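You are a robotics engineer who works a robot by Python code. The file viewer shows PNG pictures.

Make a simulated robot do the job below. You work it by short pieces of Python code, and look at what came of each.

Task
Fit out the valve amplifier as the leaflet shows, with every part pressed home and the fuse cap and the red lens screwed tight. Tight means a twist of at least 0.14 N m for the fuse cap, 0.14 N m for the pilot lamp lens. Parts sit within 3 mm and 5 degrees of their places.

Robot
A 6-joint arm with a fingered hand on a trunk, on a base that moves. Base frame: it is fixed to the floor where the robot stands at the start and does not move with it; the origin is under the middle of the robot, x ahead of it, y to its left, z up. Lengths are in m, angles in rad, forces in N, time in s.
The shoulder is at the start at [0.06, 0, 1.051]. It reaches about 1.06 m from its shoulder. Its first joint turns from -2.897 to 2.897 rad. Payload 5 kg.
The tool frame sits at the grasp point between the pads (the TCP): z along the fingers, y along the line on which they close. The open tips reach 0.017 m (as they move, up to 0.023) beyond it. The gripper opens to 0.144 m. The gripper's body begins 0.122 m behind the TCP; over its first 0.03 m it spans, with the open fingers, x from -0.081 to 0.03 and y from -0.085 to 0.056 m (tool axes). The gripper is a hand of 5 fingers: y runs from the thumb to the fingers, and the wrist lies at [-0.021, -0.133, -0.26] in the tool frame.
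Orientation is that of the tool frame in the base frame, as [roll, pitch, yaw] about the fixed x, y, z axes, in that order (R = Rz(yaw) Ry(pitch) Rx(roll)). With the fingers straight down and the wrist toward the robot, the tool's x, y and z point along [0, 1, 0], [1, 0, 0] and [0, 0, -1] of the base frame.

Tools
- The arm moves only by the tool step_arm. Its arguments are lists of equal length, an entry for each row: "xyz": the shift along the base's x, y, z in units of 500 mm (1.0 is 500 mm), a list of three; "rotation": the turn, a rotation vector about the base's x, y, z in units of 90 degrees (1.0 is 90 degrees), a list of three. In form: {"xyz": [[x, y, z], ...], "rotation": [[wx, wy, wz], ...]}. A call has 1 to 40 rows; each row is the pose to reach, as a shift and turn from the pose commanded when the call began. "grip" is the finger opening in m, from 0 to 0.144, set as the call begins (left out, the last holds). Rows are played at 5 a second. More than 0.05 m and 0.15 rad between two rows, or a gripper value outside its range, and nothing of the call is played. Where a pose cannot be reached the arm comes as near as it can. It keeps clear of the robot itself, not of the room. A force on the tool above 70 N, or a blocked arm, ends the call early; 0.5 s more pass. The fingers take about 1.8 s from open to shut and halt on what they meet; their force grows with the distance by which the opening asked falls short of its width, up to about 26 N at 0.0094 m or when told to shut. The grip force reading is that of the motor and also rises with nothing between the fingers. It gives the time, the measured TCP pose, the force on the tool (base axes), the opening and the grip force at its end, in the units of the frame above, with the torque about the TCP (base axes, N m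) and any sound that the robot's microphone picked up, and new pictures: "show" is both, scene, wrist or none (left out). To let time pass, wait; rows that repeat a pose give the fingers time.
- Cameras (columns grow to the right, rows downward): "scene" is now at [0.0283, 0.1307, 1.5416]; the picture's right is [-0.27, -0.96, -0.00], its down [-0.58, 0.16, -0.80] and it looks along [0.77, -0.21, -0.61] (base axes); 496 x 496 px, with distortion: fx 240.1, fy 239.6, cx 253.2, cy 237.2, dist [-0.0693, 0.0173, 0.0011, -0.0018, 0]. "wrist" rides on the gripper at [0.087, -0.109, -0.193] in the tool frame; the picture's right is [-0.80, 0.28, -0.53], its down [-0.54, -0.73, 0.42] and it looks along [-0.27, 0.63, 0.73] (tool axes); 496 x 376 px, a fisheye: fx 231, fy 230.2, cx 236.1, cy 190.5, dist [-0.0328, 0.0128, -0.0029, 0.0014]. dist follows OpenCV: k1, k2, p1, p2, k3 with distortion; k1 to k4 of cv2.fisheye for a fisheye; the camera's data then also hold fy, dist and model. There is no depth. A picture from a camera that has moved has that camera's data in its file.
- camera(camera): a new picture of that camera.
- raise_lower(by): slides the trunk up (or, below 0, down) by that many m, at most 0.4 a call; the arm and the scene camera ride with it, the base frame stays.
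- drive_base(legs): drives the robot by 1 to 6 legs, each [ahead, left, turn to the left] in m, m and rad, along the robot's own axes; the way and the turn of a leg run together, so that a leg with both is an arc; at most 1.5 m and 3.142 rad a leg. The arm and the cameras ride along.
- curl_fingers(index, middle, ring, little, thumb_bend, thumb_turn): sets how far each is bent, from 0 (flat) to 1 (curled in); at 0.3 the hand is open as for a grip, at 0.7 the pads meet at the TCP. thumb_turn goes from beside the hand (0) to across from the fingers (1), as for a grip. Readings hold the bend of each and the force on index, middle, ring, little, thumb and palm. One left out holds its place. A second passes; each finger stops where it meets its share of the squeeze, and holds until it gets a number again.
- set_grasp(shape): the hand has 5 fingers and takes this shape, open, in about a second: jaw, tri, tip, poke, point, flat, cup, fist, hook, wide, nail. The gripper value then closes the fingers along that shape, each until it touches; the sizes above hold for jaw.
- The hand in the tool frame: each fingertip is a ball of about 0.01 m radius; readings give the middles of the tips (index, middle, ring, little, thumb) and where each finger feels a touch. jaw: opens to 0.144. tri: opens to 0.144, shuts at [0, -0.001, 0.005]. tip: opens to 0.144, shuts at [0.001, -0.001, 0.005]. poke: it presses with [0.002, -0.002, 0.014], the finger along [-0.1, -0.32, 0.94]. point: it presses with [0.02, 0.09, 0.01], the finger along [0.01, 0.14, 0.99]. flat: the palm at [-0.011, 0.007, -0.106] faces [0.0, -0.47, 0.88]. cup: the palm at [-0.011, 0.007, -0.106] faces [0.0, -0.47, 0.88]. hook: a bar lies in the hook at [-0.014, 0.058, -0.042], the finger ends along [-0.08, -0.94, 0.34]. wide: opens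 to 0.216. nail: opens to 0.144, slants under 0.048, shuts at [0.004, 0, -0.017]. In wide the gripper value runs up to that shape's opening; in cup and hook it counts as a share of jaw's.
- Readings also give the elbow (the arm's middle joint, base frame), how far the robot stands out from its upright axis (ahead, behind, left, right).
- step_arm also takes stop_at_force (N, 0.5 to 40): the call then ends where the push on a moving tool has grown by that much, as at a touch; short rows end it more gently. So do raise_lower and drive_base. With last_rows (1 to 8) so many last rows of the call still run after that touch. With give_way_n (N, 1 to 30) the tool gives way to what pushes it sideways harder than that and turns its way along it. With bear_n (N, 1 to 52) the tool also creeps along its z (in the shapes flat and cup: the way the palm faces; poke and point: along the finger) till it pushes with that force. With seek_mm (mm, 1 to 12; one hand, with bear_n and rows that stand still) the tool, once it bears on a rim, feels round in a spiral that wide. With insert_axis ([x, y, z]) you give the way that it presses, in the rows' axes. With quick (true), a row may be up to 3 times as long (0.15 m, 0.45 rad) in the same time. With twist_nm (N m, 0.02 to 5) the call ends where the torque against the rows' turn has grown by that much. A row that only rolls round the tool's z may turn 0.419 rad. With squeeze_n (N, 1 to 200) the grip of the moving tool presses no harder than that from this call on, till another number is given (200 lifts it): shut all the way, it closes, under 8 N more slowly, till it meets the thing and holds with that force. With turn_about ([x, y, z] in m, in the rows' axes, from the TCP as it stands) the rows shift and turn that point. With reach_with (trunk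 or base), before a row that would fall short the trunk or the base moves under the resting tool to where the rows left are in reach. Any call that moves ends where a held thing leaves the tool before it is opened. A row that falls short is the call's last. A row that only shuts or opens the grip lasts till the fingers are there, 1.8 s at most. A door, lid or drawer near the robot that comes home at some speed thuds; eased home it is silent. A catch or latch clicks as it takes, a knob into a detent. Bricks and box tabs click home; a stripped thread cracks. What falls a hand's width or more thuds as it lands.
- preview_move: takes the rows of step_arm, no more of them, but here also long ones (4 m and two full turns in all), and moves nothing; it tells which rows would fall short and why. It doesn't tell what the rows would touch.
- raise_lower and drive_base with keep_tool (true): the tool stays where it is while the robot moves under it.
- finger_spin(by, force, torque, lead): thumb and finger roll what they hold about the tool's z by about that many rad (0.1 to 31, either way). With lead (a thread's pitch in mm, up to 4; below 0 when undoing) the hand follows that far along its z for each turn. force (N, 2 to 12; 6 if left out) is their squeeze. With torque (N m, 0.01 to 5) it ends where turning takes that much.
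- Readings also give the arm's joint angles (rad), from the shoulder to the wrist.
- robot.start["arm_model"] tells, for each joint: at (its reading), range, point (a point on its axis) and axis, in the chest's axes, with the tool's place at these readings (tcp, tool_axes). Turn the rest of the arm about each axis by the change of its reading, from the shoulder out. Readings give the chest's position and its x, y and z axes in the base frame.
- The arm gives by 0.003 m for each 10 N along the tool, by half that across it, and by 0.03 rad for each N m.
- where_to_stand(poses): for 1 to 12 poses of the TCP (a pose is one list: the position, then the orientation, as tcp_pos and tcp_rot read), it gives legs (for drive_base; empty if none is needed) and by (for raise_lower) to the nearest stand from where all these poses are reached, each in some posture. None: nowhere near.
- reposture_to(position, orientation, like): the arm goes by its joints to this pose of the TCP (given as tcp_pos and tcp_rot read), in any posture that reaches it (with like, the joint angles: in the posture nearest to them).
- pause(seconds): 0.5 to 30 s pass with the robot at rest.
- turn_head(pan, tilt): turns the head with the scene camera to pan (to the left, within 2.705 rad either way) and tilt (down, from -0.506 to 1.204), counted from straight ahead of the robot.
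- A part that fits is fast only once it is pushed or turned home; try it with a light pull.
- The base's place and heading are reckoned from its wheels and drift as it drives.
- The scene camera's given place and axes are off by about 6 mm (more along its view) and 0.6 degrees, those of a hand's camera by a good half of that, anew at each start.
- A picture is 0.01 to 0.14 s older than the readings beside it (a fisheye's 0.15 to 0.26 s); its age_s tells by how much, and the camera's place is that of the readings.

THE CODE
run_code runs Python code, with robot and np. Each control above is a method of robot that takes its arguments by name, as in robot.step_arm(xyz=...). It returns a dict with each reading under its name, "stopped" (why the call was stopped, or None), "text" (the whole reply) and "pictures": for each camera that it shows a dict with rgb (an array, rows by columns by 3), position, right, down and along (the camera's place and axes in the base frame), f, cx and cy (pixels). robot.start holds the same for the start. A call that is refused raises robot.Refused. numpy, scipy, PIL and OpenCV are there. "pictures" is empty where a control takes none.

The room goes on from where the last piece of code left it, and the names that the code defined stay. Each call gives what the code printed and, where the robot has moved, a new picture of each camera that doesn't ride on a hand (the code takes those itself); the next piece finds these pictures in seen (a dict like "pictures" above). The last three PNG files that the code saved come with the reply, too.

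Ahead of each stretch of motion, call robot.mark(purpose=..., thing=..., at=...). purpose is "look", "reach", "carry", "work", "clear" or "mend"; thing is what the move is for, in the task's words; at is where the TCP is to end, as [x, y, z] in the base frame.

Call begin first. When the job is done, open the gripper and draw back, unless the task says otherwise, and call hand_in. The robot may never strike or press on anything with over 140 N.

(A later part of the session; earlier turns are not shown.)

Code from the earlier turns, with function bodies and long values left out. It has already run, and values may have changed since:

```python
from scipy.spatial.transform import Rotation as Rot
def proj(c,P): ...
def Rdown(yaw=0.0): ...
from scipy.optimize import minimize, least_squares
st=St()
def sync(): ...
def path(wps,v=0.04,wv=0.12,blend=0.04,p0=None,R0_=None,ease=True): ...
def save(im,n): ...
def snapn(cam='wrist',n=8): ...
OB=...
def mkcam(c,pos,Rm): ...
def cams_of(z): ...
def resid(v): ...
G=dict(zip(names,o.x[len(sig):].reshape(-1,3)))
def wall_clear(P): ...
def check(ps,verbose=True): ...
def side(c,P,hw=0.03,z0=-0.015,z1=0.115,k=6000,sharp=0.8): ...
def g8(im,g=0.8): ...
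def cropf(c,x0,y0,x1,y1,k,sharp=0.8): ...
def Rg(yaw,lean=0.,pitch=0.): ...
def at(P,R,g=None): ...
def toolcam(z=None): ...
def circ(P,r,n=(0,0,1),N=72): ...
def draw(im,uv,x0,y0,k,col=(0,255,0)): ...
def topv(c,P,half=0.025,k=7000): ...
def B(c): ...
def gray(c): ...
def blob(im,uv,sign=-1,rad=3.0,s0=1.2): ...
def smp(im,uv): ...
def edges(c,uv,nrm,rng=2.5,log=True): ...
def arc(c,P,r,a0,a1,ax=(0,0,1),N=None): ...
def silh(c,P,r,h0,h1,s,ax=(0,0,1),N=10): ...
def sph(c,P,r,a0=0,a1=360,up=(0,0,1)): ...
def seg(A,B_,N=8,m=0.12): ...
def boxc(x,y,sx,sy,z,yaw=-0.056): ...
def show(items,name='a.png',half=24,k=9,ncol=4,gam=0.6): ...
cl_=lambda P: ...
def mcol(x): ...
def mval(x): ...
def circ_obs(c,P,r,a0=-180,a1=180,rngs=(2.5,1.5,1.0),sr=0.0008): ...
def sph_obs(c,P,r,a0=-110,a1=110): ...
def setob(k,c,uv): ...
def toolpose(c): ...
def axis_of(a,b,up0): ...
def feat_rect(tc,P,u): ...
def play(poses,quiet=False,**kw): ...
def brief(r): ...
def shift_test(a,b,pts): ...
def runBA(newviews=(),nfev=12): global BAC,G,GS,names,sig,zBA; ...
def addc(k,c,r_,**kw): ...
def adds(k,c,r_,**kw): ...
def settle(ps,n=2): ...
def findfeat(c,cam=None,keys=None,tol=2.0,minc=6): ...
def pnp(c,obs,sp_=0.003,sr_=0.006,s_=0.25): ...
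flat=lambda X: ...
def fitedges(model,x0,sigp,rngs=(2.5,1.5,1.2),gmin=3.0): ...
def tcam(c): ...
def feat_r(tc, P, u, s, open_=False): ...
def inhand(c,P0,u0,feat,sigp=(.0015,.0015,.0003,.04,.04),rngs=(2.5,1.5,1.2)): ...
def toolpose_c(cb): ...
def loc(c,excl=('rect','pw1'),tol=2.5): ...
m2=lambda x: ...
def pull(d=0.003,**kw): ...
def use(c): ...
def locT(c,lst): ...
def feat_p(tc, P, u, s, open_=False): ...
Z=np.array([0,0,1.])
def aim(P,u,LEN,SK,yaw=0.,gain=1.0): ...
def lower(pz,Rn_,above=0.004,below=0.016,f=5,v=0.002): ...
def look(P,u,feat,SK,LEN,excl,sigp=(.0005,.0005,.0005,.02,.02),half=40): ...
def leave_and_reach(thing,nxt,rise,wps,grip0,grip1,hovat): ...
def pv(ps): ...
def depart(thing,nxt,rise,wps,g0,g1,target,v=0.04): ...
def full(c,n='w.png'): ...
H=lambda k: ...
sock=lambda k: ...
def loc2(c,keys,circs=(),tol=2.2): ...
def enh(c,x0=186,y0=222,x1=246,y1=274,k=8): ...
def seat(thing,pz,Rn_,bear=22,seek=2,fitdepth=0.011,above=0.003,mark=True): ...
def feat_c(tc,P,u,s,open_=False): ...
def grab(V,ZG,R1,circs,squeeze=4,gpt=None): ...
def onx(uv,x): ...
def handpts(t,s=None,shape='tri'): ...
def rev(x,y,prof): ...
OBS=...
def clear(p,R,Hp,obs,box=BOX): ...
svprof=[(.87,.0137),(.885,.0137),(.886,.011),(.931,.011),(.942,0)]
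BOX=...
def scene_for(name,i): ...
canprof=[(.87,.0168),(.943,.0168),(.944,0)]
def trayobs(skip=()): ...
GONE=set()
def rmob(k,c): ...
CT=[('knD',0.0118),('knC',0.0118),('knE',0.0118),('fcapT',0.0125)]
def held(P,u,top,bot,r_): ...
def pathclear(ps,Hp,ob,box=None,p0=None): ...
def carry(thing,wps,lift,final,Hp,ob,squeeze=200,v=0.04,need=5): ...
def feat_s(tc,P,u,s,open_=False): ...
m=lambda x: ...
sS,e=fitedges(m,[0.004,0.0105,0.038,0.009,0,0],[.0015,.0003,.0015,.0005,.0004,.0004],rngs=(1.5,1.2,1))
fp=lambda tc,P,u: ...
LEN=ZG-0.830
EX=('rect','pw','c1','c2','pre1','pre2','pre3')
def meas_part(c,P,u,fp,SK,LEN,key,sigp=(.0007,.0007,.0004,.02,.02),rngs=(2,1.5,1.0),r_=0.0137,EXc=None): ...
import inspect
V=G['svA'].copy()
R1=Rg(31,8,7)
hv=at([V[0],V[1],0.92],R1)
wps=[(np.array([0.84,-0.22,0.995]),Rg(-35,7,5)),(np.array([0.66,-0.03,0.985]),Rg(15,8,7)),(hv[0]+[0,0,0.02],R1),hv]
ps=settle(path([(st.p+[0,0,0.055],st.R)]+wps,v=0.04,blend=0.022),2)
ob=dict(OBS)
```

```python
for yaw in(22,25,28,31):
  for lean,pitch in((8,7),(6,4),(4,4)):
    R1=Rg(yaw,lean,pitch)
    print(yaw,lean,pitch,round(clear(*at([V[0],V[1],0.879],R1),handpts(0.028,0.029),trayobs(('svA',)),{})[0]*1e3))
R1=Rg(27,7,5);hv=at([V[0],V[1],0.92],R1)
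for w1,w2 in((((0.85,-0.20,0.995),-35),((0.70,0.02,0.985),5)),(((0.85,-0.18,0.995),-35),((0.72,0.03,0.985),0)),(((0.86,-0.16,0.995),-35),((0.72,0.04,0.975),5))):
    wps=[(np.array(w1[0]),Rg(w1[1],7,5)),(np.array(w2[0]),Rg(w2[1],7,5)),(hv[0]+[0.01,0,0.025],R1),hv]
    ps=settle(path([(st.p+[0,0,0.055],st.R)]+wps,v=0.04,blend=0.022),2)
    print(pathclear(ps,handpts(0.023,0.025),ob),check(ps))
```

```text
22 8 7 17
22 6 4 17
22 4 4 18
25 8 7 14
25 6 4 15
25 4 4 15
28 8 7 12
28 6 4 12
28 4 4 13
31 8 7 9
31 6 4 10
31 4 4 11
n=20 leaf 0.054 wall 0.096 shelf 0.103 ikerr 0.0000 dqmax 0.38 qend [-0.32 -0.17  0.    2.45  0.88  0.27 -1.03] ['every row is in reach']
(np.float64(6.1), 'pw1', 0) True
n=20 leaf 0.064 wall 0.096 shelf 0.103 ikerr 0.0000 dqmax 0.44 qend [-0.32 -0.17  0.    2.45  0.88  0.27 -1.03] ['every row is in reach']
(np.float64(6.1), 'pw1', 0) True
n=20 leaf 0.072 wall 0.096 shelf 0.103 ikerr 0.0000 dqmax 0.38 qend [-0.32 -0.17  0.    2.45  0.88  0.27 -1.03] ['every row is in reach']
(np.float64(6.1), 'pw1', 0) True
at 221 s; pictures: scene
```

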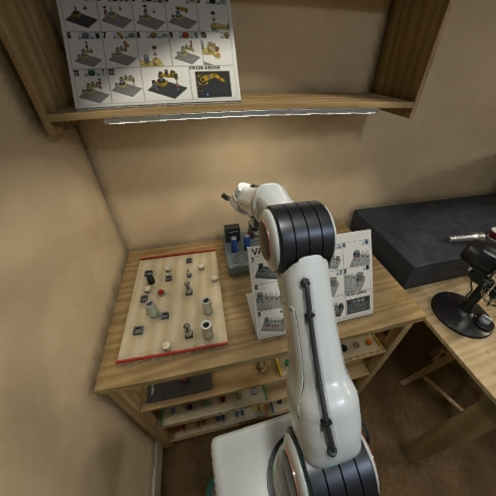

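```python
R1=Rg(27,7,5);hv=at([V[0],V[1],0.92],R1)
wps=[(np.array((0.85,-0.20,0.995)),Rg(-35,7,5)),(np.array((0.70,0.02,0.985)),Rg(5,7,5)),(hv[0]+[0.01,0,0.025],R1),hv]
r=depart('small valve','small valve',0.055,wps,0.028,0.036,at([V[0],V[1],0.879],R1)[0])
c=snapn();full(c)
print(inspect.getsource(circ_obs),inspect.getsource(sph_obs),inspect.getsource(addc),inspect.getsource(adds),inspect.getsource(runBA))
```

```text
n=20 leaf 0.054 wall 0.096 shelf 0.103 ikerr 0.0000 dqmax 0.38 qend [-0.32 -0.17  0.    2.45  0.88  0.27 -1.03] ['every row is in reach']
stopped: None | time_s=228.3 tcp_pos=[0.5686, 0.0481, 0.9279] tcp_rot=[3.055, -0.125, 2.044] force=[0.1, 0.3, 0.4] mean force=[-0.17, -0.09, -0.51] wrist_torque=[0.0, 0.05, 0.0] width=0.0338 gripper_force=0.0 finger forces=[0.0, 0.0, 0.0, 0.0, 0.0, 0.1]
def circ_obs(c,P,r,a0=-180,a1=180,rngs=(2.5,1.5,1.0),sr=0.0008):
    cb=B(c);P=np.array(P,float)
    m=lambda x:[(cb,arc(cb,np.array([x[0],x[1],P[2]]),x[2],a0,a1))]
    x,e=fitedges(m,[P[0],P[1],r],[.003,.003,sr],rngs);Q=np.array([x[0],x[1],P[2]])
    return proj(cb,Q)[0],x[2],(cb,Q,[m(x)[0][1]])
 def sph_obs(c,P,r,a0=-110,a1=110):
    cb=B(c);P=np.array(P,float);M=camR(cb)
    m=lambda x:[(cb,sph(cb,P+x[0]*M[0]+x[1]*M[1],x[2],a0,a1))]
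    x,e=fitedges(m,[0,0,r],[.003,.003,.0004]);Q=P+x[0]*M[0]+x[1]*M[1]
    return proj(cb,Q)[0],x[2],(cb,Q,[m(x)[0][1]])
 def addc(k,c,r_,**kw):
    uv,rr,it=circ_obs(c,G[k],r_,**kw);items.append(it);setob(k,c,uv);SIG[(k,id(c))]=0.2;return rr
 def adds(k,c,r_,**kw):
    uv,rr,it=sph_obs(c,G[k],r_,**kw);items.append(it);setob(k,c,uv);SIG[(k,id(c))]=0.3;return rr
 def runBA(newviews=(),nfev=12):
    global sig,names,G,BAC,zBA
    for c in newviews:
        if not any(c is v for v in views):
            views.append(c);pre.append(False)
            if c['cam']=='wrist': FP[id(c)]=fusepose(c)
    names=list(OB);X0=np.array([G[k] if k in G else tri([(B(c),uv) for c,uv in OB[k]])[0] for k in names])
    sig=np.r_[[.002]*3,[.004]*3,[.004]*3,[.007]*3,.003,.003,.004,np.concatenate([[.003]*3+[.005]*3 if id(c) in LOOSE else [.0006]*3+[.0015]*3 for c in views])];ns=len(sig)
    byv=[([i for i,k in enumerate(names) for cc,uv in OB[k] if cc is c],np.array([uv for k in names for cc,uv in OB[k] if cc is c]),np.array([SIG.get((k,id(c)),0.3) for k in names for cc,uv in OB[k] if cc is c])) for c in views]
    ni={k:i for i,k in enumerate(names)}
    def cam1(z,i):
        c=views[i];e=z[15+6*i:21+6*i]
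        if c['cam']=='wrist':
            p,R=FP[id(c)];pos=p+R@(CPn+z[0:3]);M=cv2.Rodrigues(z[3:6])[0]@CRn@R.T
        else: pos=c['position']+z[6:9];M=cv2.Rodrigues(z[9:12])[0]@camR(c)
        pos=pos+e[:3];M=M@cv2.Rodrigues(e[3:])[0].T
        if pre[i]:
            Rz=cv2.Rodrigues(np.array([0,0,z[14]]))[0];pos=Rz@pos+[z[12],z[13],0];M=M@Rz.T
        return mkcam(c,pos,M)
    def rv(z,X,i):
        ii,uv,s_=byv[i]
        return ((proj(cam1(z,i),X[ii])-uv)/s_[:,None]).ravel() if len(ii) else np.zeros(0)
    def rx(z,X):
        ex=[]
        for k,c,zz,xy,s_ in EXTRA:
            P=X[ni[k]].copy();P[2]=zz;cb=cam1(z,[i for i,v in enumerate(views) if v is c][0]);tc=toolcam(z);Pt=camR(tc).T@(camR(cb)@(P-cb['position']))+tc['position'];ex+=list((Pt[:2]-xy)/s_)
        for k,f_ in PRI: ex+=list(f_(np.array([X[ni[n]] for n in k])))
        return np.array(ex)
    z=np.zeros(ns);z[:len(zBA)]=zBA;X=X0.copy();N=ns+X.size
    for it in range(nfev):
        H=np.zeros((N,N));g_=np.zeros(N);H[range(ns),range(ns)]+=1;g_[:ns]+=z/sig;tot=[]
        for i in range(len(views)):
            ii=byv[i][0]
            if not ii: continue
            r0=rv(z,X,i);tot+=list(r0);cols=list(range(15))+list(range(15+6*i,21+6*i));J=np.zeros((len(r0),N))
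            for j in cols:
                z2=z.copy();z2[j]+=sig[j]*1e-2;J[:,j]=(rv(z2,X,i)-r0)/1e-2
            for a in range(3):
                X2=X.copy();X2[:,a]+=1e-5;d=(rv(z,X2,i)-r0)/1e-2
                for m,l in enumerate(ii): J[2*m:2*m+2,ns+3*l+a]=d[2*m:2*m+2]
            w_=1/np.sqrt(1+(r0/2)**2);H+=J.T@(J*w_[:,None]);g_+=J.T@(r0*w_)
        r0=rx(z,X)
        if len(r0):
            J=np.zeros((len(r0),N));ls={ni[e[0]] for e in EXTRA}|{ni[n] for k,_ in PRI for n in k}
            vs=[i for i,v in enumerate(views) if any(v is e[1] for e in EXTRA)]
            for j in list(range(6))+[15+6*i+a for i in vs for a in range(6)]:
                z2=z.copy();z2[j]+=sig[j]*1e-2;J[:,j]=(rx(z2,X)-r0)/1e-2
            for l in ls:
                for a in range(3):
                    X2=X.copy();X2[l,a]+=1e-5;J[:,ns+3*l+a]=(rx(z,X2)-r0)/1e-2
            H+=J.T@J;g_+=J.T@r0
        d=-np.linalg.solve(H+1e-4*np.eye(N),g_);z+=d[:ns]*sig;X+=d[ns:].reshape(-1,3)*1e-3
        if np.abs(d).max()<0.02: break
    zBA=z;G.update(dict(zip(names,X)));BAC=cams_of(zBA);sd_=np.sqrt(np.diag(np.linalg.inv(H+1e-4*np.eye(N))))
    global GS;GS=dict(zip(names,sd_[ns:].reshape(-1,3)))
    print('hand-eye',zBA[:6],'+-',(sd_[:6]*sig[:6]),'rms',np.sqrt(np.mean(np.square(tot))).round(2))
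at 228 s; pictures: scene, w.png
```

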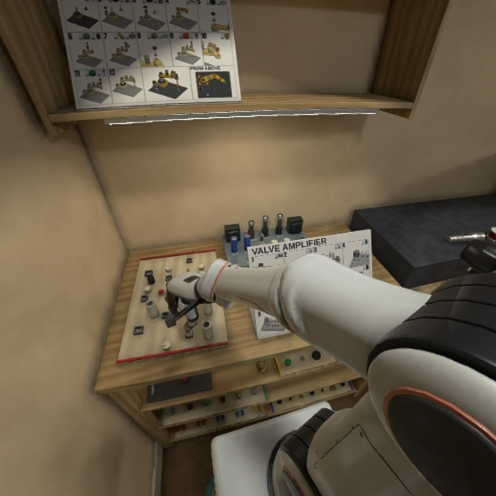

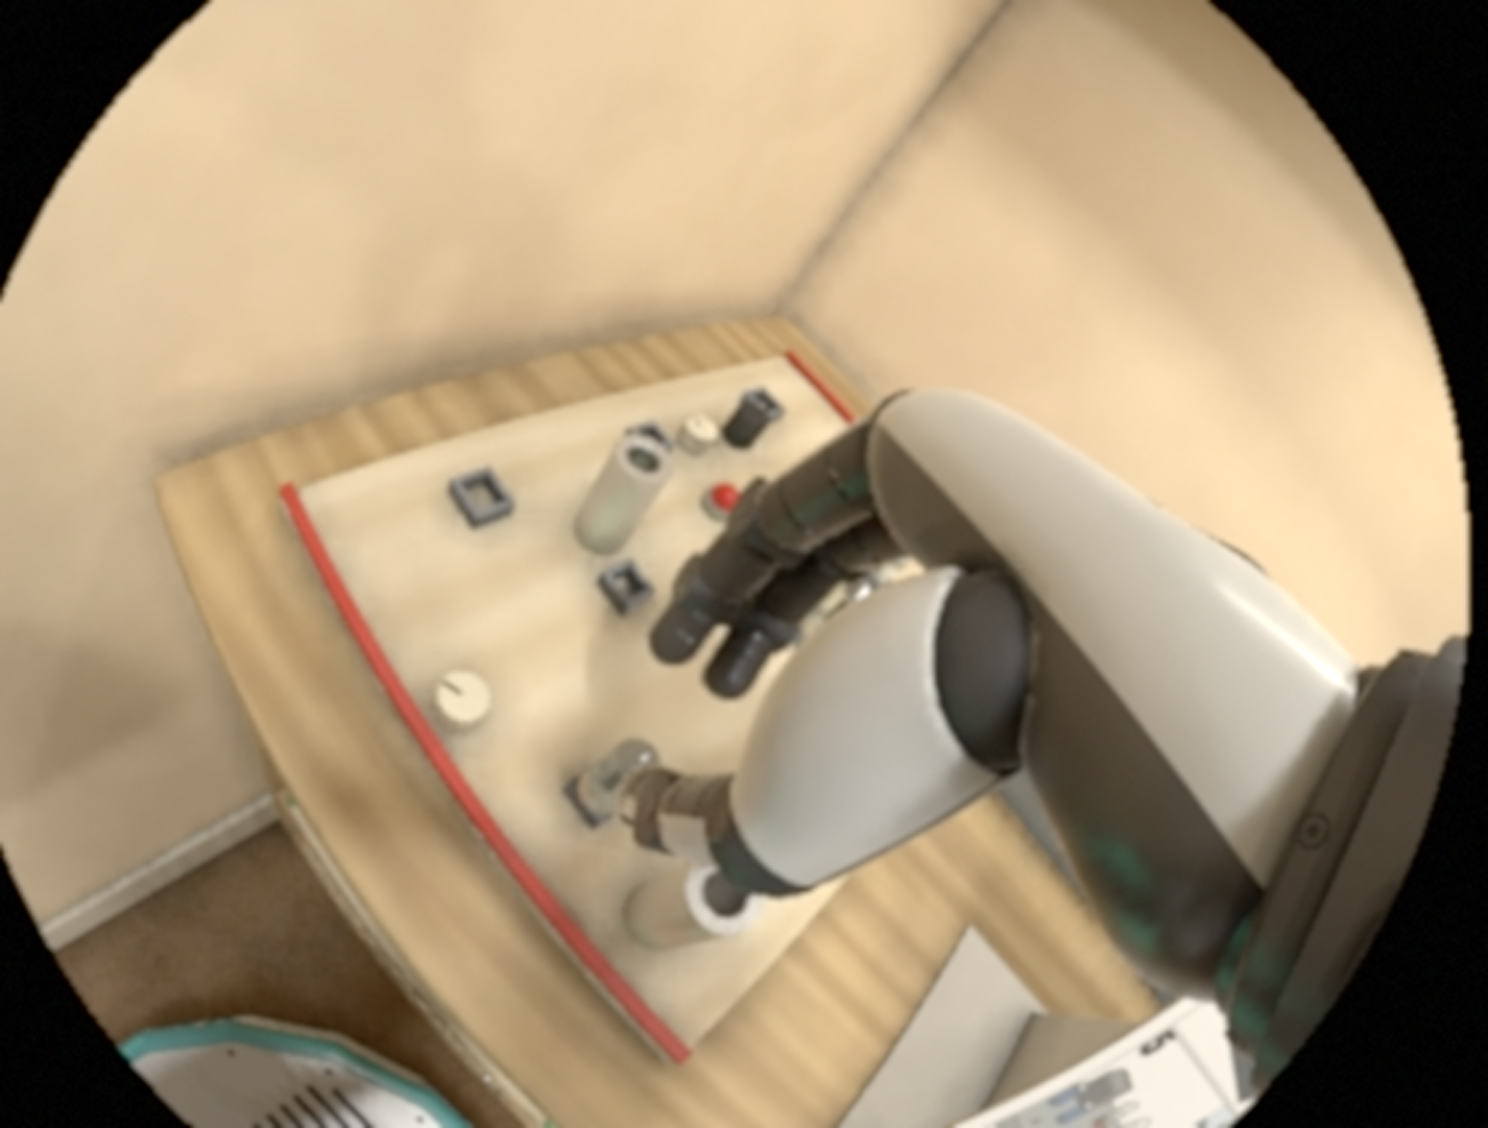

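```python
items=[]
print(G['svA'],G['knA'],G['canA'],G['canC2'],GS['svA'],GS['knA'],GS['canA'],len(OB['svA']),len(OB['knA']),len(OB['canA']))
print(adds('svA',c,0.0098,a0=-130,a1=80))
print(addc('knA',c,0.0118))
print(addc('canC2',c,0.0165,a0=-180,a1=180))
print(addc('knD',c,0.0118))
print(addc('canA',c,0.0165,a0=-100,a1=10))
show(items,half=26,k=7,ncol=3)
```

```text
[0.5685 0.0489 0.8832] [0.5428 0.1169 0.8468] [ 0.5518 -0.0104  0.8949] [0.6753 0.1604 0.8946] [0.4475 0.5217 1.7021] [0.3908 0.4023 1.6766] [0.3872 0.4356 1.6005] 5 8 10
0.009963974763097167
0.011664944682812527
0.016463915246431943
0.011631549052590315
0.016521889399777508
at 228 s; pictures: a.png
```

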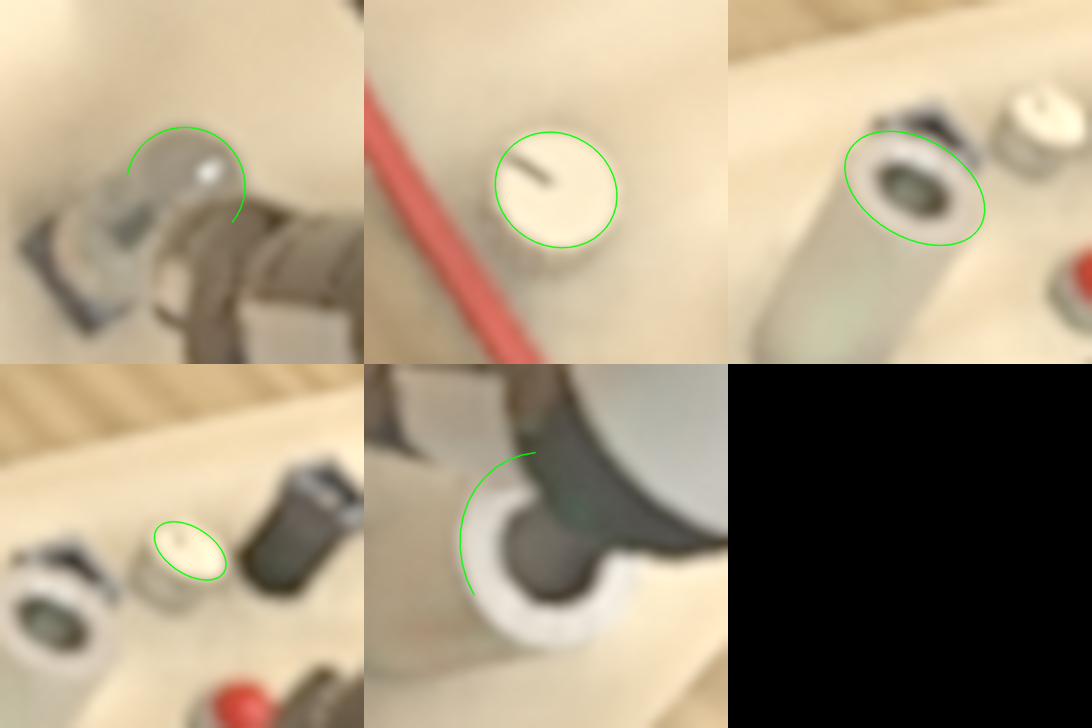

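```python
items=[]
print(addc('canA',c,0.0165,a0=-50,a1=120))
old={k:G[k].copy() for k in G}
runBA([c])
for k in('svA','knA','canA','canC2','knD','svB','pre2'): print(k,G[k],((G[k]-old[k])*1e3).round(1))
show(items+[(B(c),G['svA'],[sph(B(c),G['svA'],0.0098,-130,80),circ(np.r_[G['svA'][:2],0.8405],0.0106)])],half=30,k=8,ncol=3)
print(toolpose(c)[0],st.p)
```

```text
0.01618893639664142
hand-eye [-0.0034  0.0036 -0.0008  0.0065 -0.0046  0.0051] +- [0.0004 0.0004 0.0015 0.0011 0.001  0.0009] rms 0.9
svA [0.5682 0.0486 0.8822] [-0.3 -0.3 -1.1]
knA [0.5428 0.117  0.8466] [-0.1  0.1 -0.1]
canA [ 0.5519 -0.0104  0.8949] [ 0.1 -0.   0. ]
canC2 [0.6752 0.1605 0.8945] [-0.   0.1 -0. ]
knD [0.7902 0.1898 0.8466] [ 0.1  0.1 -0.3]
svB [0.7428 0.0381 0.8825] [-0.   0.  -0.2]
pre2 [ 0.8903 -0.3448  0.8854] [-0.  -0.1 -0.1]
[0.5686 0.0484 0.9276] [0.5686 0.0476 0.9249]
at 228 s; pictures: a.png
```

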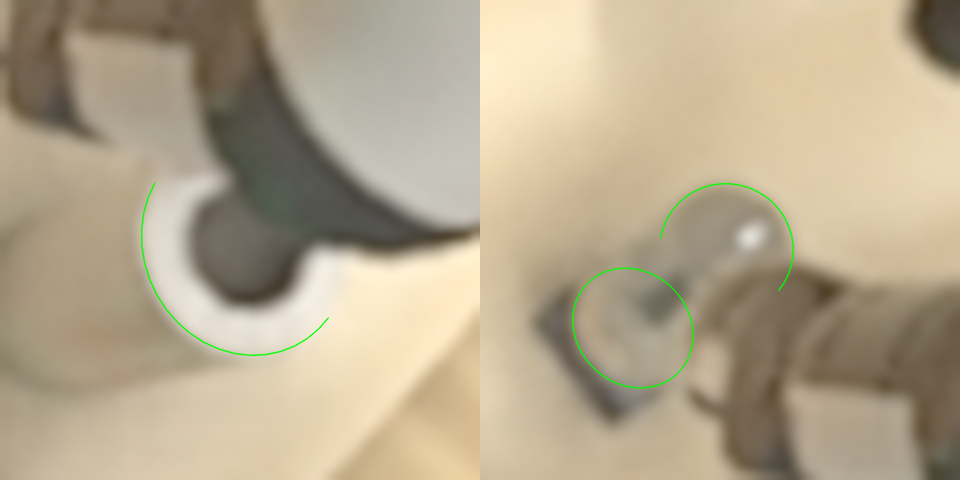

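```python
use(c);V=G['svA'].copy();V[2]=0.8829
robot.mark(purpose='reach',thing='small valve',at=list(map(float,at([V[0],V[1],0.879],R1)[0])))
a,b,P0,u0=grab(V,0.879,R1,[('knA',0.0117),('canC2',0.0165),('knD',0.0117)])
fp=lambda tc,P,u:feat_s(tc,P,u,sS)
P,u,e,it=inhand(b,P0,u0,fp,sigp=(.001,.001,.0003,.03,.03));print(P,u,e)
pa,Ra=toolpose(a);Pa=Ra.T@(np.array([V[0],V[1],0.879])-pa)
show([(tcam(a),Pa+[0,0,0.015],fp(tcam(a),Pa,Ra.T@Z)),it,(tcam(b),P+[0,0,0.015],[])],half=30,k=8,ncol=3)
```

```text
stopped: None | time_s=231.3 tcp_pos=[0.5679, 0.0479, 0.8846] tcp_rot=[3.055, -0.125, 2.042] force=[-0.6, 0.8, 0.4] mean force=[-0.14, -0.02, 0.09] wrist_torque=[0.03, 0.02, 0.0] width=0.0091 gripper_force=3.7 finger forces=[3.2, 1.4, 0.0, 0.1, 4.5, 0.1]
    touch : [[0.0061, 0.0083, 0.0048], [-0.0073, 0.0102, 0.0063], None, None, [0.0002, -0.009, 0.0045]]
[[0.0127, 0.0124, 0.0069], [-0.0129, 0.0165, 0.006], [-0.0344, -0.0102, -0.0827], [-0.0502, -0.011, -0.0926], [-0.001, -0.0185, 0.0051]]
locT [0.08 0.13 0.06] [ 0.0005 -0.0006 -0.0006 -0.0006  0.0005 -0.0007]
locT [0.08 0.13 0.21] [ 0.0004 -0.0005 -0.0002 -0.0003 -0.0001  0.0004]
between [0.     0.0001 0.0005]
P0 [ 0.0005 -0.0003  0.0058] [ 0.124   0.0854 -0.9886]
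[-0.0009  0.0015  0.0057] [ 0.0962  0.0936 -0.991 ] [0.0002 0.0002 0.0003 0.0092 0.005 ]
at 231 s; pictures: scene, a.png
```

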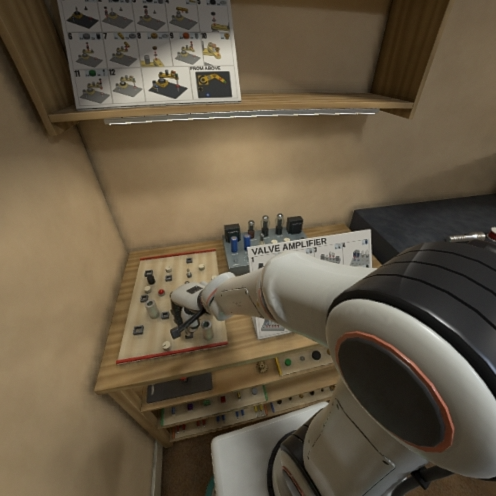

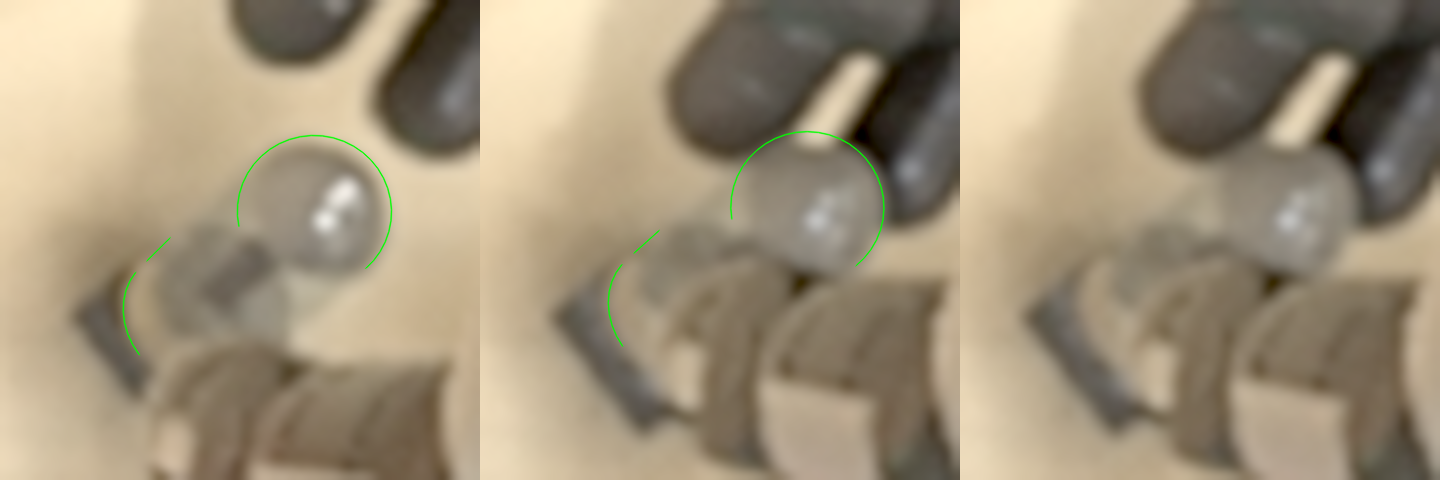

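```python
light=np.array(st.r['fingertips']);use(b)
SK=sock('pre2');key='pre2'
Rf=Rg(27-92.5,7,5)
pz=SK-Rf@(P-LEN*u)
GONE.add('svA') if isinstance(GONE,set) else GONE.append('svA')
ob=scene_for('valve',1);ob.update(trayobs())
Hp=np.r_[handpts(0.013,0.017),held(P,u,0.015,0.04,0.0106)]
wps=[(np.array((0.62,0.04,0.985)),Rg(20,7,5)),(np.array((0.74,0.0,0.995)),Rg(-5,7,5)),(np.array((0.83,-0.20,1.0)),Rg(-42,7,5)),(pz+[-0.035,0.0,0.045],Rf),(pz+[0,0,0.025],Rf),(pz+[0,0,0.006],Rf)]
r=carry('small valve',wps,0.05,pz,Hp,ob)
print(light[:2,1],np.array(r['fingertips'])[:2,1])
c=snapn();P2,u2,off=meas_part(c,P,u,fp,SK,LEN,key,sigp=(.001,.001,.0004,.03,.03),r_=0.011)
```

```text
clearance (np.float64(13.0), 'canA', 0)
n=24 leaf 0.063 wall 0.101 shelf 0.114 ikerr 0.0000 dqmax 0.34 qend [ 0.09  0.61  0.    1.37 -1.07  0.97  1.3 ] ['every row is in reach']
stopped: None | time_s=236.3 tcp_pos=[0.8891, -0.3438, 0.9456] tcp_rot=[3.049, -0.12, 0.433] force=[-0.3, -0.2, 0.0] mean force=[0.29, 0.18, -0.61] wrist_torque=[-0.02, 0.03, 0.02] width=0.0072 gripper_force=18.5 finger forces=[18.5, 19.2, 0.0, 0.0, 17.4, 0.1]
    touch : [[0.0068, 0.0083, 0.0051], [-0.0067, 0.0108, 0.0052], None, None, [-0.0002, -0.0078, 0.0048]]
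[[0.0128, 0.0112, 0.0062], [-0.0133, 0.0151, 0.0053], [-0.0355, -0.006, -0.0931], [-0.0531, -0.0074, -0.1003], [-0.0003, -0.016, 0.0042]]
[0.0124 0.0165] [0.0112 0.0151]
loc 37 res 0.12 [ 0.0001  0.0001 -0.0007 -0.0004 -0.0001 -0.0021]
off mm [ 0.1 -2.7 -6. ] up [-0.029 -0.091  0.995] moved in hand [-0.9  0.8 -0.2] [-0.04   0.07   0.006]
at 236 s; pictures: scene, a.png
```

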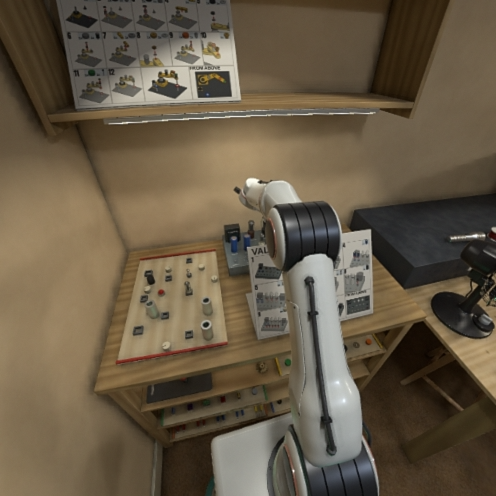

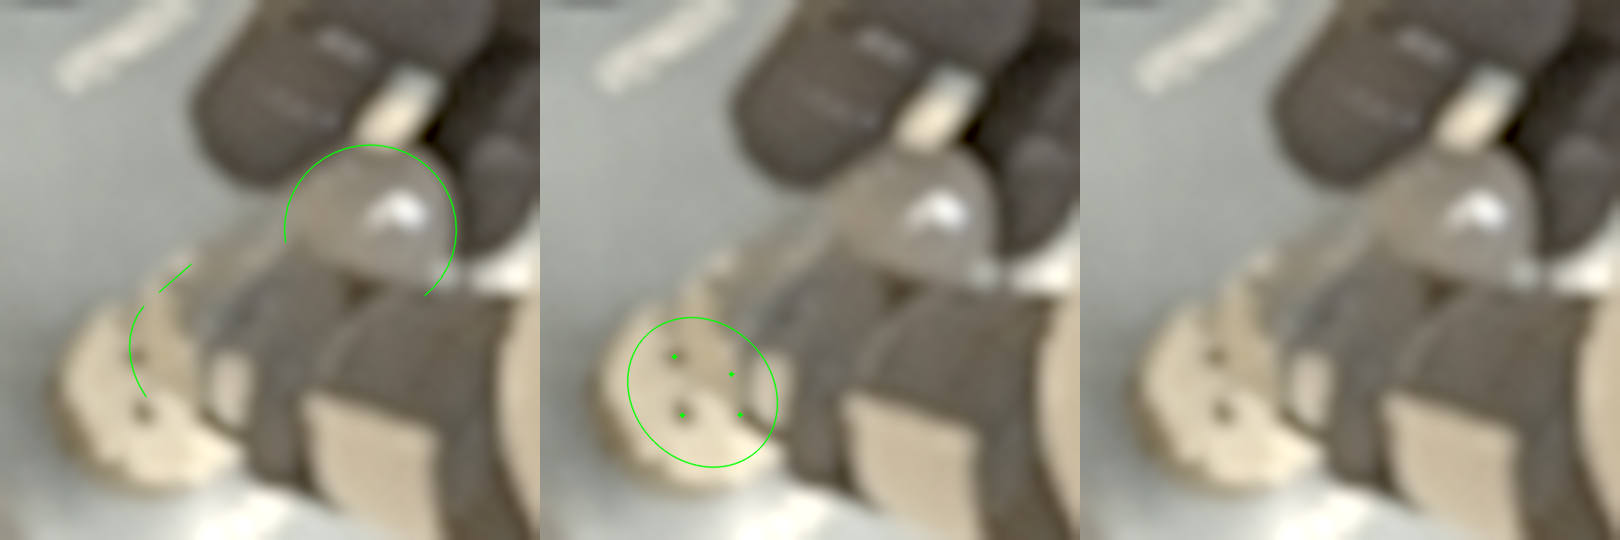

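```python
def feat_s2(tc,P,u,s=sS,a0=-25,a1=25):
    return [sph(tc,P+s[0]*u,s[3],-150,90,u),silh(tc,P,s[1],-s[2]+0.003,-0.012,-1,u,9),arc(tc,P-s[2]*u,s[1],a0,a1,u)]
its=[]
for (a0,a1) in((-25,25),(-15,35)):
    P2,u2,e,it=inhand(c,P,u,lambda tc,P,u:feat_s2(tc,P,u,a0=a0,a1=a1),sigp=(.001,.001,.0004,.03,.03),rngs=(1.5,1.2,1.0));its.append(it)
    print(P2,u2,e,((SK-(st.p+st.R@(P2-LEN*u2)))*1e3).round(1),st.R@u2)
tc=tcam(c)
its.append((tc,P+[0,0,0.015],feat_s2(tc,P,u,a0=-90,a1=60)))
show(its,half=30,k=9,ncol=3)
uv=proj(tc,P+[0,0,0.025])[0];x0,y0=int(uv[0]-20),int(uv[1]-20)
im=cropf(c,x0,y0,x0+40,y0+40,20,1.0);lo,hi=np.percentile(im,[30,99.5]);save(np.clip((im-lo)/(hi-lo)*255,0,255).astype(np.uint8),'b.png');print(x0,y0)
```

```text
[-0.0017  0.0022  0.0055] [ 0.0569  0.1613 -0.9853] [0.0002 0.0003 0.0004 0.0077 0.0063] [ 0.  -2.6 -6. ] [-0.0286 -0.0892  0.9956]
[-0.0019  0.0026  0.0055] [ 0.0898  0.0895 -0.9919] [0.0002 0.0003 0.0004 0.0072 0.0065] [ 0.   1.7 -5.8] [-0.0291 -0.01    0.9995]
195 225
at 236 s; pictures: a.png, b.png
```

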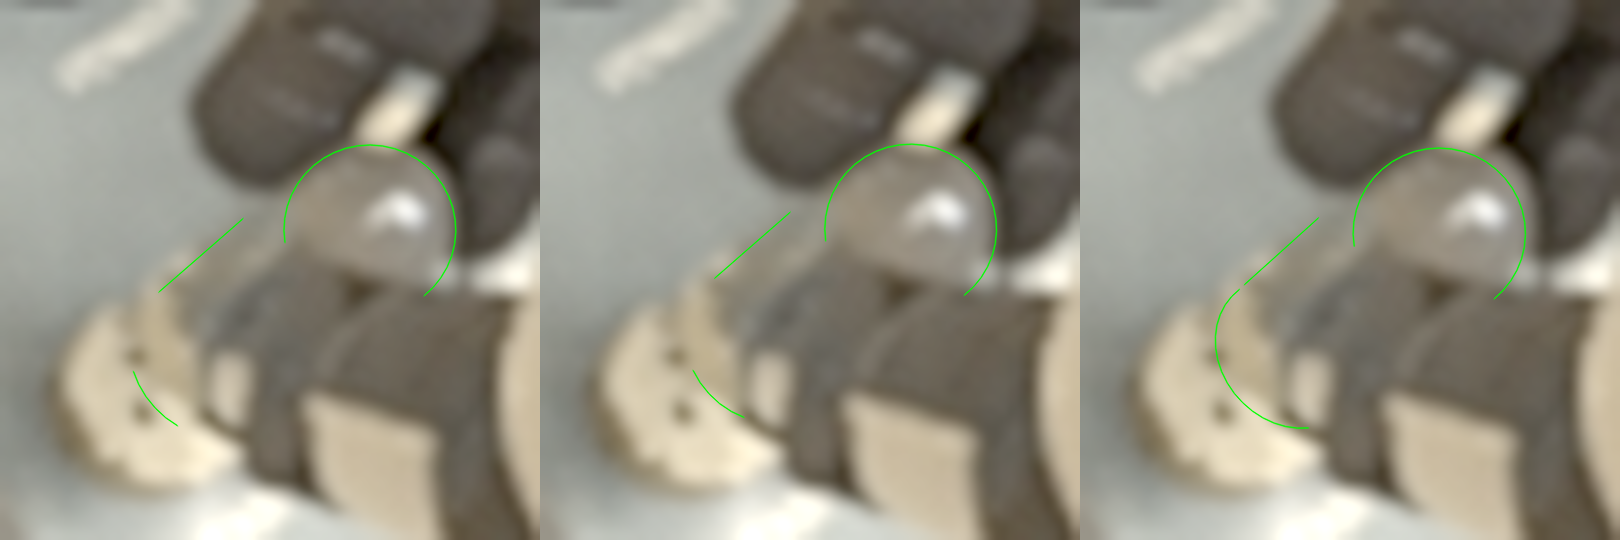

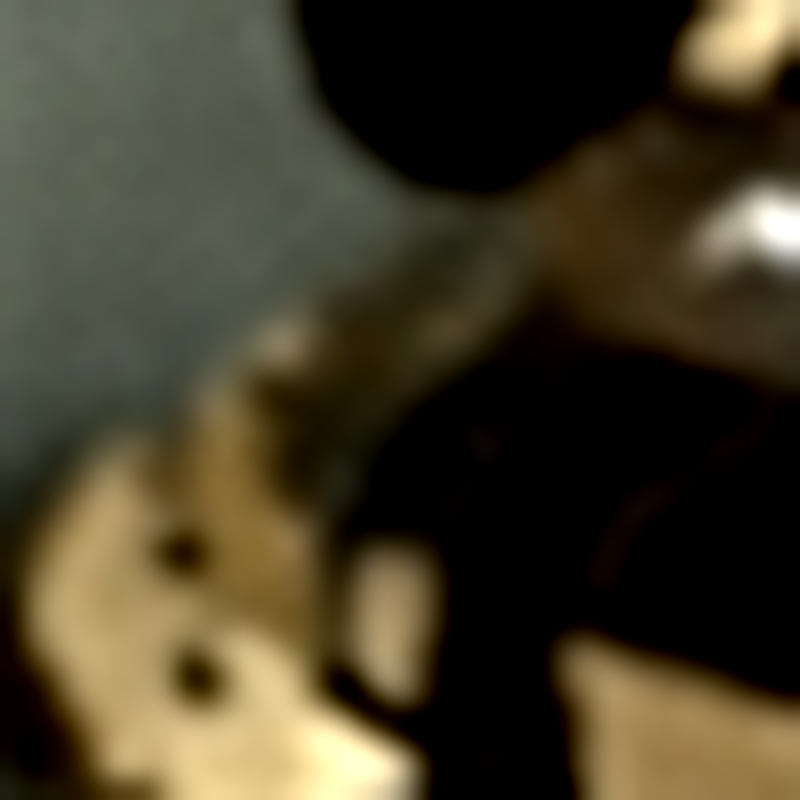

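```python
def manfit(tc,Pd,ud,foot,sil,x0,y0,k,s=sS,P_prior=None):
    cv_=lambda L:np.array([[x0+(X+.5)/k-.5,y0+(Y+.5)/k-.5] for X,Y in L])
    F,S=cv_(foot),cv_(sil);dome=Pd+s[0]*ud
    def mod(x):
        u_=axis_of(x[0],x[1],ud);P_=dome-s[0]*u_
        return P_,u_
    def dist(Q,L):
        L=np.concatenate([np.linspace(L[i],L[i+1],10) for i in range(len(L)-1)]);i=np.argmin(np.linalg.norm(L[None]-Q[:,None],axis=2),1).clip(1,len(L)-2)
        d=L[np.minimum(i+3,len(L)-1)]-L[np.maximum(i-3,0)];n=np.c_[d[:,1],-d[:,0]];n/=np.linalg.norm(n,axis=1)[:,None];return ((Q-L[i])*n).sum(1)
    def res(x):
        P_,u_=mod(x)
        return np.r_[dist(F,proj(tc,arc(tc,P_-s[2]*u_,s[1],-110,110,u_))),dist(S,proj(tc,silh(tc,P_,s[1],-s[2],0,-1,u_,9))) if len(S) else [],x/0.1]
    o=least_squares(res,[0,0],diff_step=None,x_scale=0.01);print(o.fun.round(2));return mod(o.x)
Pm,um=manfit(tc,P2,u2,[(150,470),(165,540),(220,610),(290,655)],[(200,398),(270,325)],x0,y0,20)
print(Pm,um,((SK-(st.p+st.R@(Pm-LEN*um)))*1e3).round(1),st.R@um)
show([(tc,P+[0,0,0.015],feat_s2(tc,Pm,um,a0=-90,a1=60))],half=30,k=12)
```

```text
[-0.72 -0.41  0.3   0.58 -0.76  0.17  0.04  0.66]
[-0.0017  0.0026  0.0056] [ 0.0241  0.0933 -0.9953] [-3.1  0.1 -6. ] [-0.0873 -0.0407  0.9953]
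at 236 s; pictures: a.png
```

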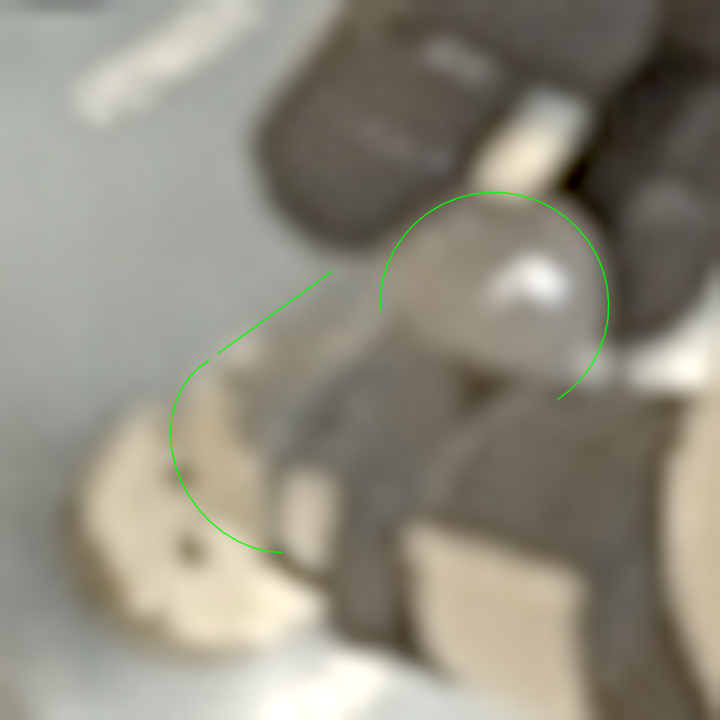

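```python
P,u=Pm,um
pz,Rn_=aim(P,u,LEN,SK,yaw=2,gain=0.7);print(pz,st.p,Rot.from_matrix(Rn_@Rdown(0).T).as_euler('ZXY',degrees=True))
print(clear(pz-[0,0,0.011],Rn_,handpts(0.013,0.017),ob))
robot.mark(purpose='work',thing='small valve',at=list(map(float,pz-[0,0,0.011])))
r=play(settle(path([(pz+[0,0,0.002],Rn_)],v=0.005,wv=0.03,ease=False),2))
c=snapn();loc(c,EX);use(c);tc=tcam(c)
print('off',((SK-(st.p+st.R@(P-LEN*u)))*1e3).round(1),st.R@u)
show([(tc,P+[0,0,0.015],feat_s2(tc,P,u,a0=-90,a1=60)),(tc,P+[0,0,0.015],[])],half=30,k=12)
```

```text
[ 0.8889 -0.3419  0.9398] [ 0.8888 -0.3436  0.9456] [-63.265    3.0446  -5.3468]
(np.float64(0.011168405245825035), 'pre1')
stopped: None | time_s=237.4 tcp_pos=[0.8892, -0.3417, 0.9428] tcp_rot=[3.053, -0.058, 0.464] force=[0.0, -0.5, -0.4] mean force=[0.44, -0.13, 0.01] wrist_torque=[-0.01, 0.05, 0.04] width=0.0072 gripper_force=18.3 finger forces=[18.6, 19.3, 0.0, 0.0, 17.3, 0.2]
    touch : [[0.0065, 0.0099, 0.0049], [-0.0085, 0.0107, 0.0058], None, None, [0.0008, -0.008, 0.0051]]
loc 35 res 0.11 [ 0.0007  0.0003 -0.0006 -0.0004 -0.0008 -0.0021]
off [-0.5 -0.8 -2.1] [-0.0282 -0.0179  0.9994]
at 237 s; pictures: scene, a.png
```

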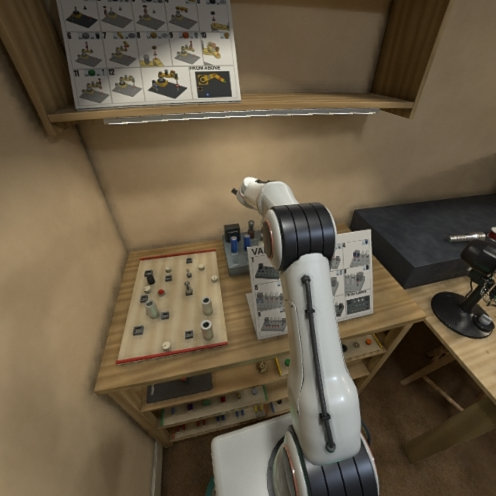

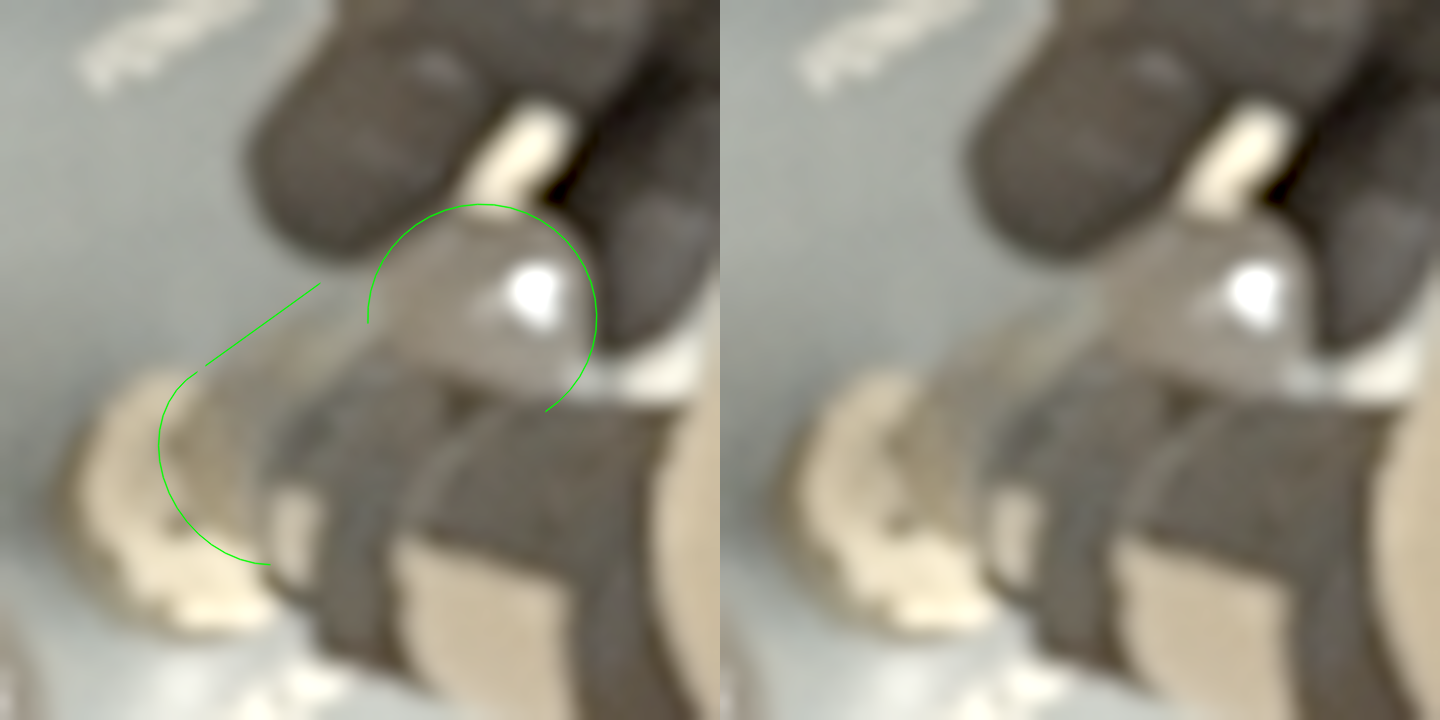

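```python
def stretch(c,ctr,half=22,k=18,lines=(),pc=(8,99),name='b.png',grid=True):
    uv=proj(c,ctr)[0];x0,y0=int(uv[0]-half),int(uv[1]-half)
    im=cropf(c,x0,y0,x0+2*half,y0+2*half,k,1.0);lo,hi=np.percentile(im,pc);im=(np.clip((im-lo)/(hi-lo),0,1)**0.9*255).astype(np.uint8).copy()
    for L in lines: draw(im,proj(c,L),x0,y0,k,(0,255,0))
    if name: save(im,name)
    return x0,y0,k,im
x0,y0,k,_=stretch(tc,P+[0,0,0.022],half=24,k=18);print(x0,y0,k)
print(st.r['fingertips'])
```

```text
193 220 18
[[0.0128, 0.0112, 0.0062], [-0.0133, 0.0151, 0.0053], [-0.0355, -0.006, -0.0931], [-0.0531, -0.0074, -0.1003], [-0.0003, -0.016, 0.0042]]
at 237 s; pictures: b.png
```

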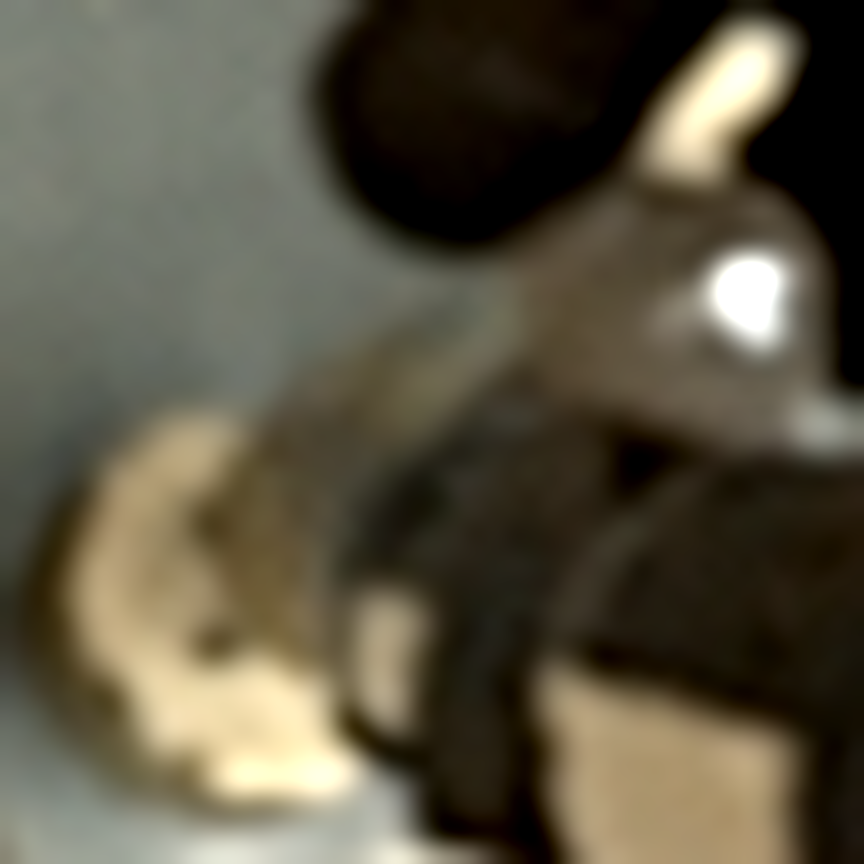

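```python
Pd,ud,e,it=inhand(c,P,u,lambda tc,P,u:[sph(tc,P+sS[0]*u,sS[3],-150,90,u)],sigp=(.001,.001,.0004,.001,.001));print(Pd,ud)
for rr in(0.0106,0.0100):
    s_=list(sS);s_[1]=rr
    Pm,um=manfit(tc,Pd,ud,[(240,440),(212,490),(205,545),(225,600),(265,650),(310,682)],[(290,385),(380,335)],x0,y0,18,s=s_)
    print(Pm,um,((SK-(st.p+st.R@(Pm-LEN*um)))*1e3).round(1),st.R@um)
stretch(tc,P+[0,0,0.022],half=24,k=18,lines=feat_s2(tc,Pm,um,s=s_,a0=-90,a1=60))[:3]
```

```text
[-0.0028  0.0028  0.0055] [ 0.0241  0.0933 -0.9953]
[ 0.29  0.08 -0.21 -0.05  0.1   0.09  0.36 -0.23 -0.21 -0.07]
[-0.0028  0.0029  0.0055] [ 0.0314  0.072  -0.9969] [ 0.3  1.  -2.1] [-0.0311  0.0045  0.9995]
[ 0.31  0.19 -0.09 -0.02  0.02 -0.16  0.51  0.04 -0.13  0.11]
[-0.0028  0.0028  0.0055] [ 0.013   0.0808 -0.9966] [-0.4  0.1 -2.1] [-0.0437 -0.0116  0.999 ]
at 237 s; pictures: b.png
```

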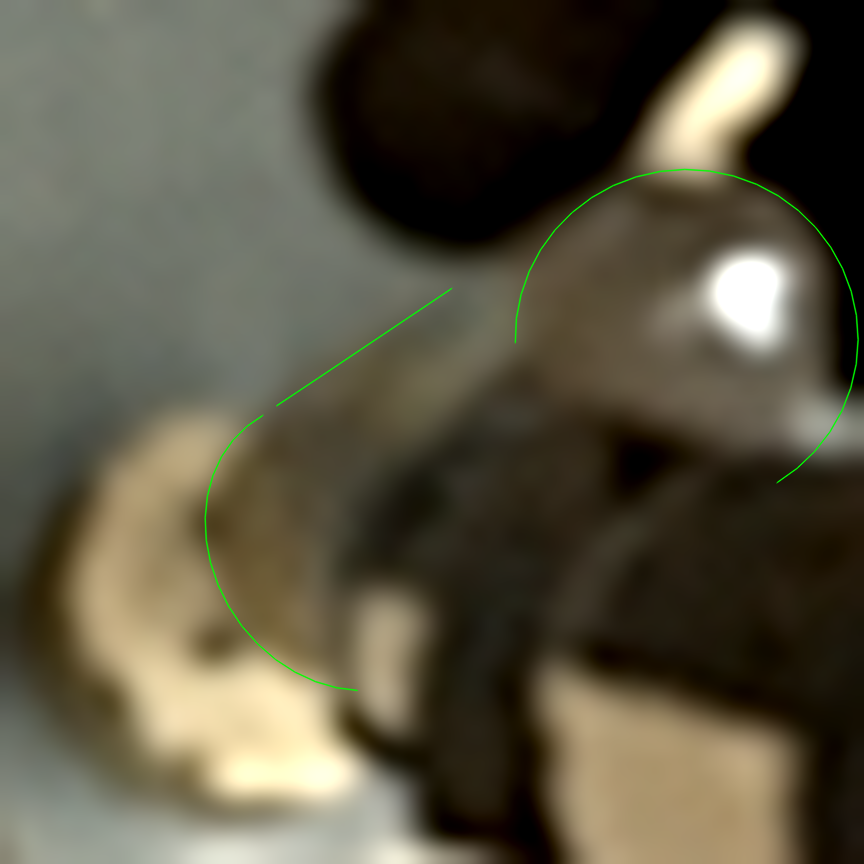

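```python
P,u=Pm,um
pz,Rn_=aim(P,u,LEN,SK+[0.0002,0.0002,0],yaw=0,gain=0.3)
r=seat('small valve',pz,Rn_,above=0.001,seek=3,mark=False)
print(Rot.from_matrix(st.R@Rdown(0).T).as_euler('ZXY',degrees=True))
c=snapn();loc(c,EX);stretch(B(c),SK+[0,0,0.015],half=30,k=14,lines=[circ(SK,0.0137)])[:3]
```

```text
stopped: stopped in row 5: the force on the tool changed by as much as was asked; the commanded pose now lies on the row's line, as far along as the tool got | time_s=239.0 tcp_pos=[0.8906, -0.3418, 0.9394] tcp_rot=[3.051, -0.044, 0.465] force=[0.1, -0.1, 0.4] wrist_torque=[-0.04, 0.01, -0.01] width=0.0074 gripper_force=23.3 finger forces=[13.3, 15.3, 0.0, 0.0, 22.5, 0.0]
    touch : [[0.0079, 0.0077, 0.0057], [-0.0079, 0.0105, 0.0051], None, None, [0.0001, -0.0076, 0.0043]]
depth mm 0.3 side [ 0.7 -1. ]
stopped: stopped in row 3: it sank and bears again, or is held from two sides; the commanded pose is now the measured one | time_s=246.3 tcp_pos=[0.8902, -0.3401, 0.9273] tcp_rot=[3.018, -0.036, 0.542] force=[-2.4, -0.6, 4.4] mean force=[0.69, -0.08, 5.91] wrist_torque=[0.04, 0.03, -0.01] width=0.0074 gripper_force=26.3 finger forces=[17.2, 21.5, 0.1, 0.0, 24.9, 0.0]
    touch : [[0.0061, 0.009, 0.005], [-0.0076, 0.0119, 0.0051], None, None, [-0.0015, -0.0064, 0.0048]]
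    the tool went since the first touch : [-0.0001, 0.0004, -0.0109]
    heard : snap
took 7.3 depth 12.4 turn [-2.  -0.6  4.5]
[-58.9457   2.0626  -7.0813]
loc 37 res 0.11 [ 0.0001 -0.     -0.001  -0.     -0.0001 -0.002 ]
at 246 s; pictures: scene, b.png
```

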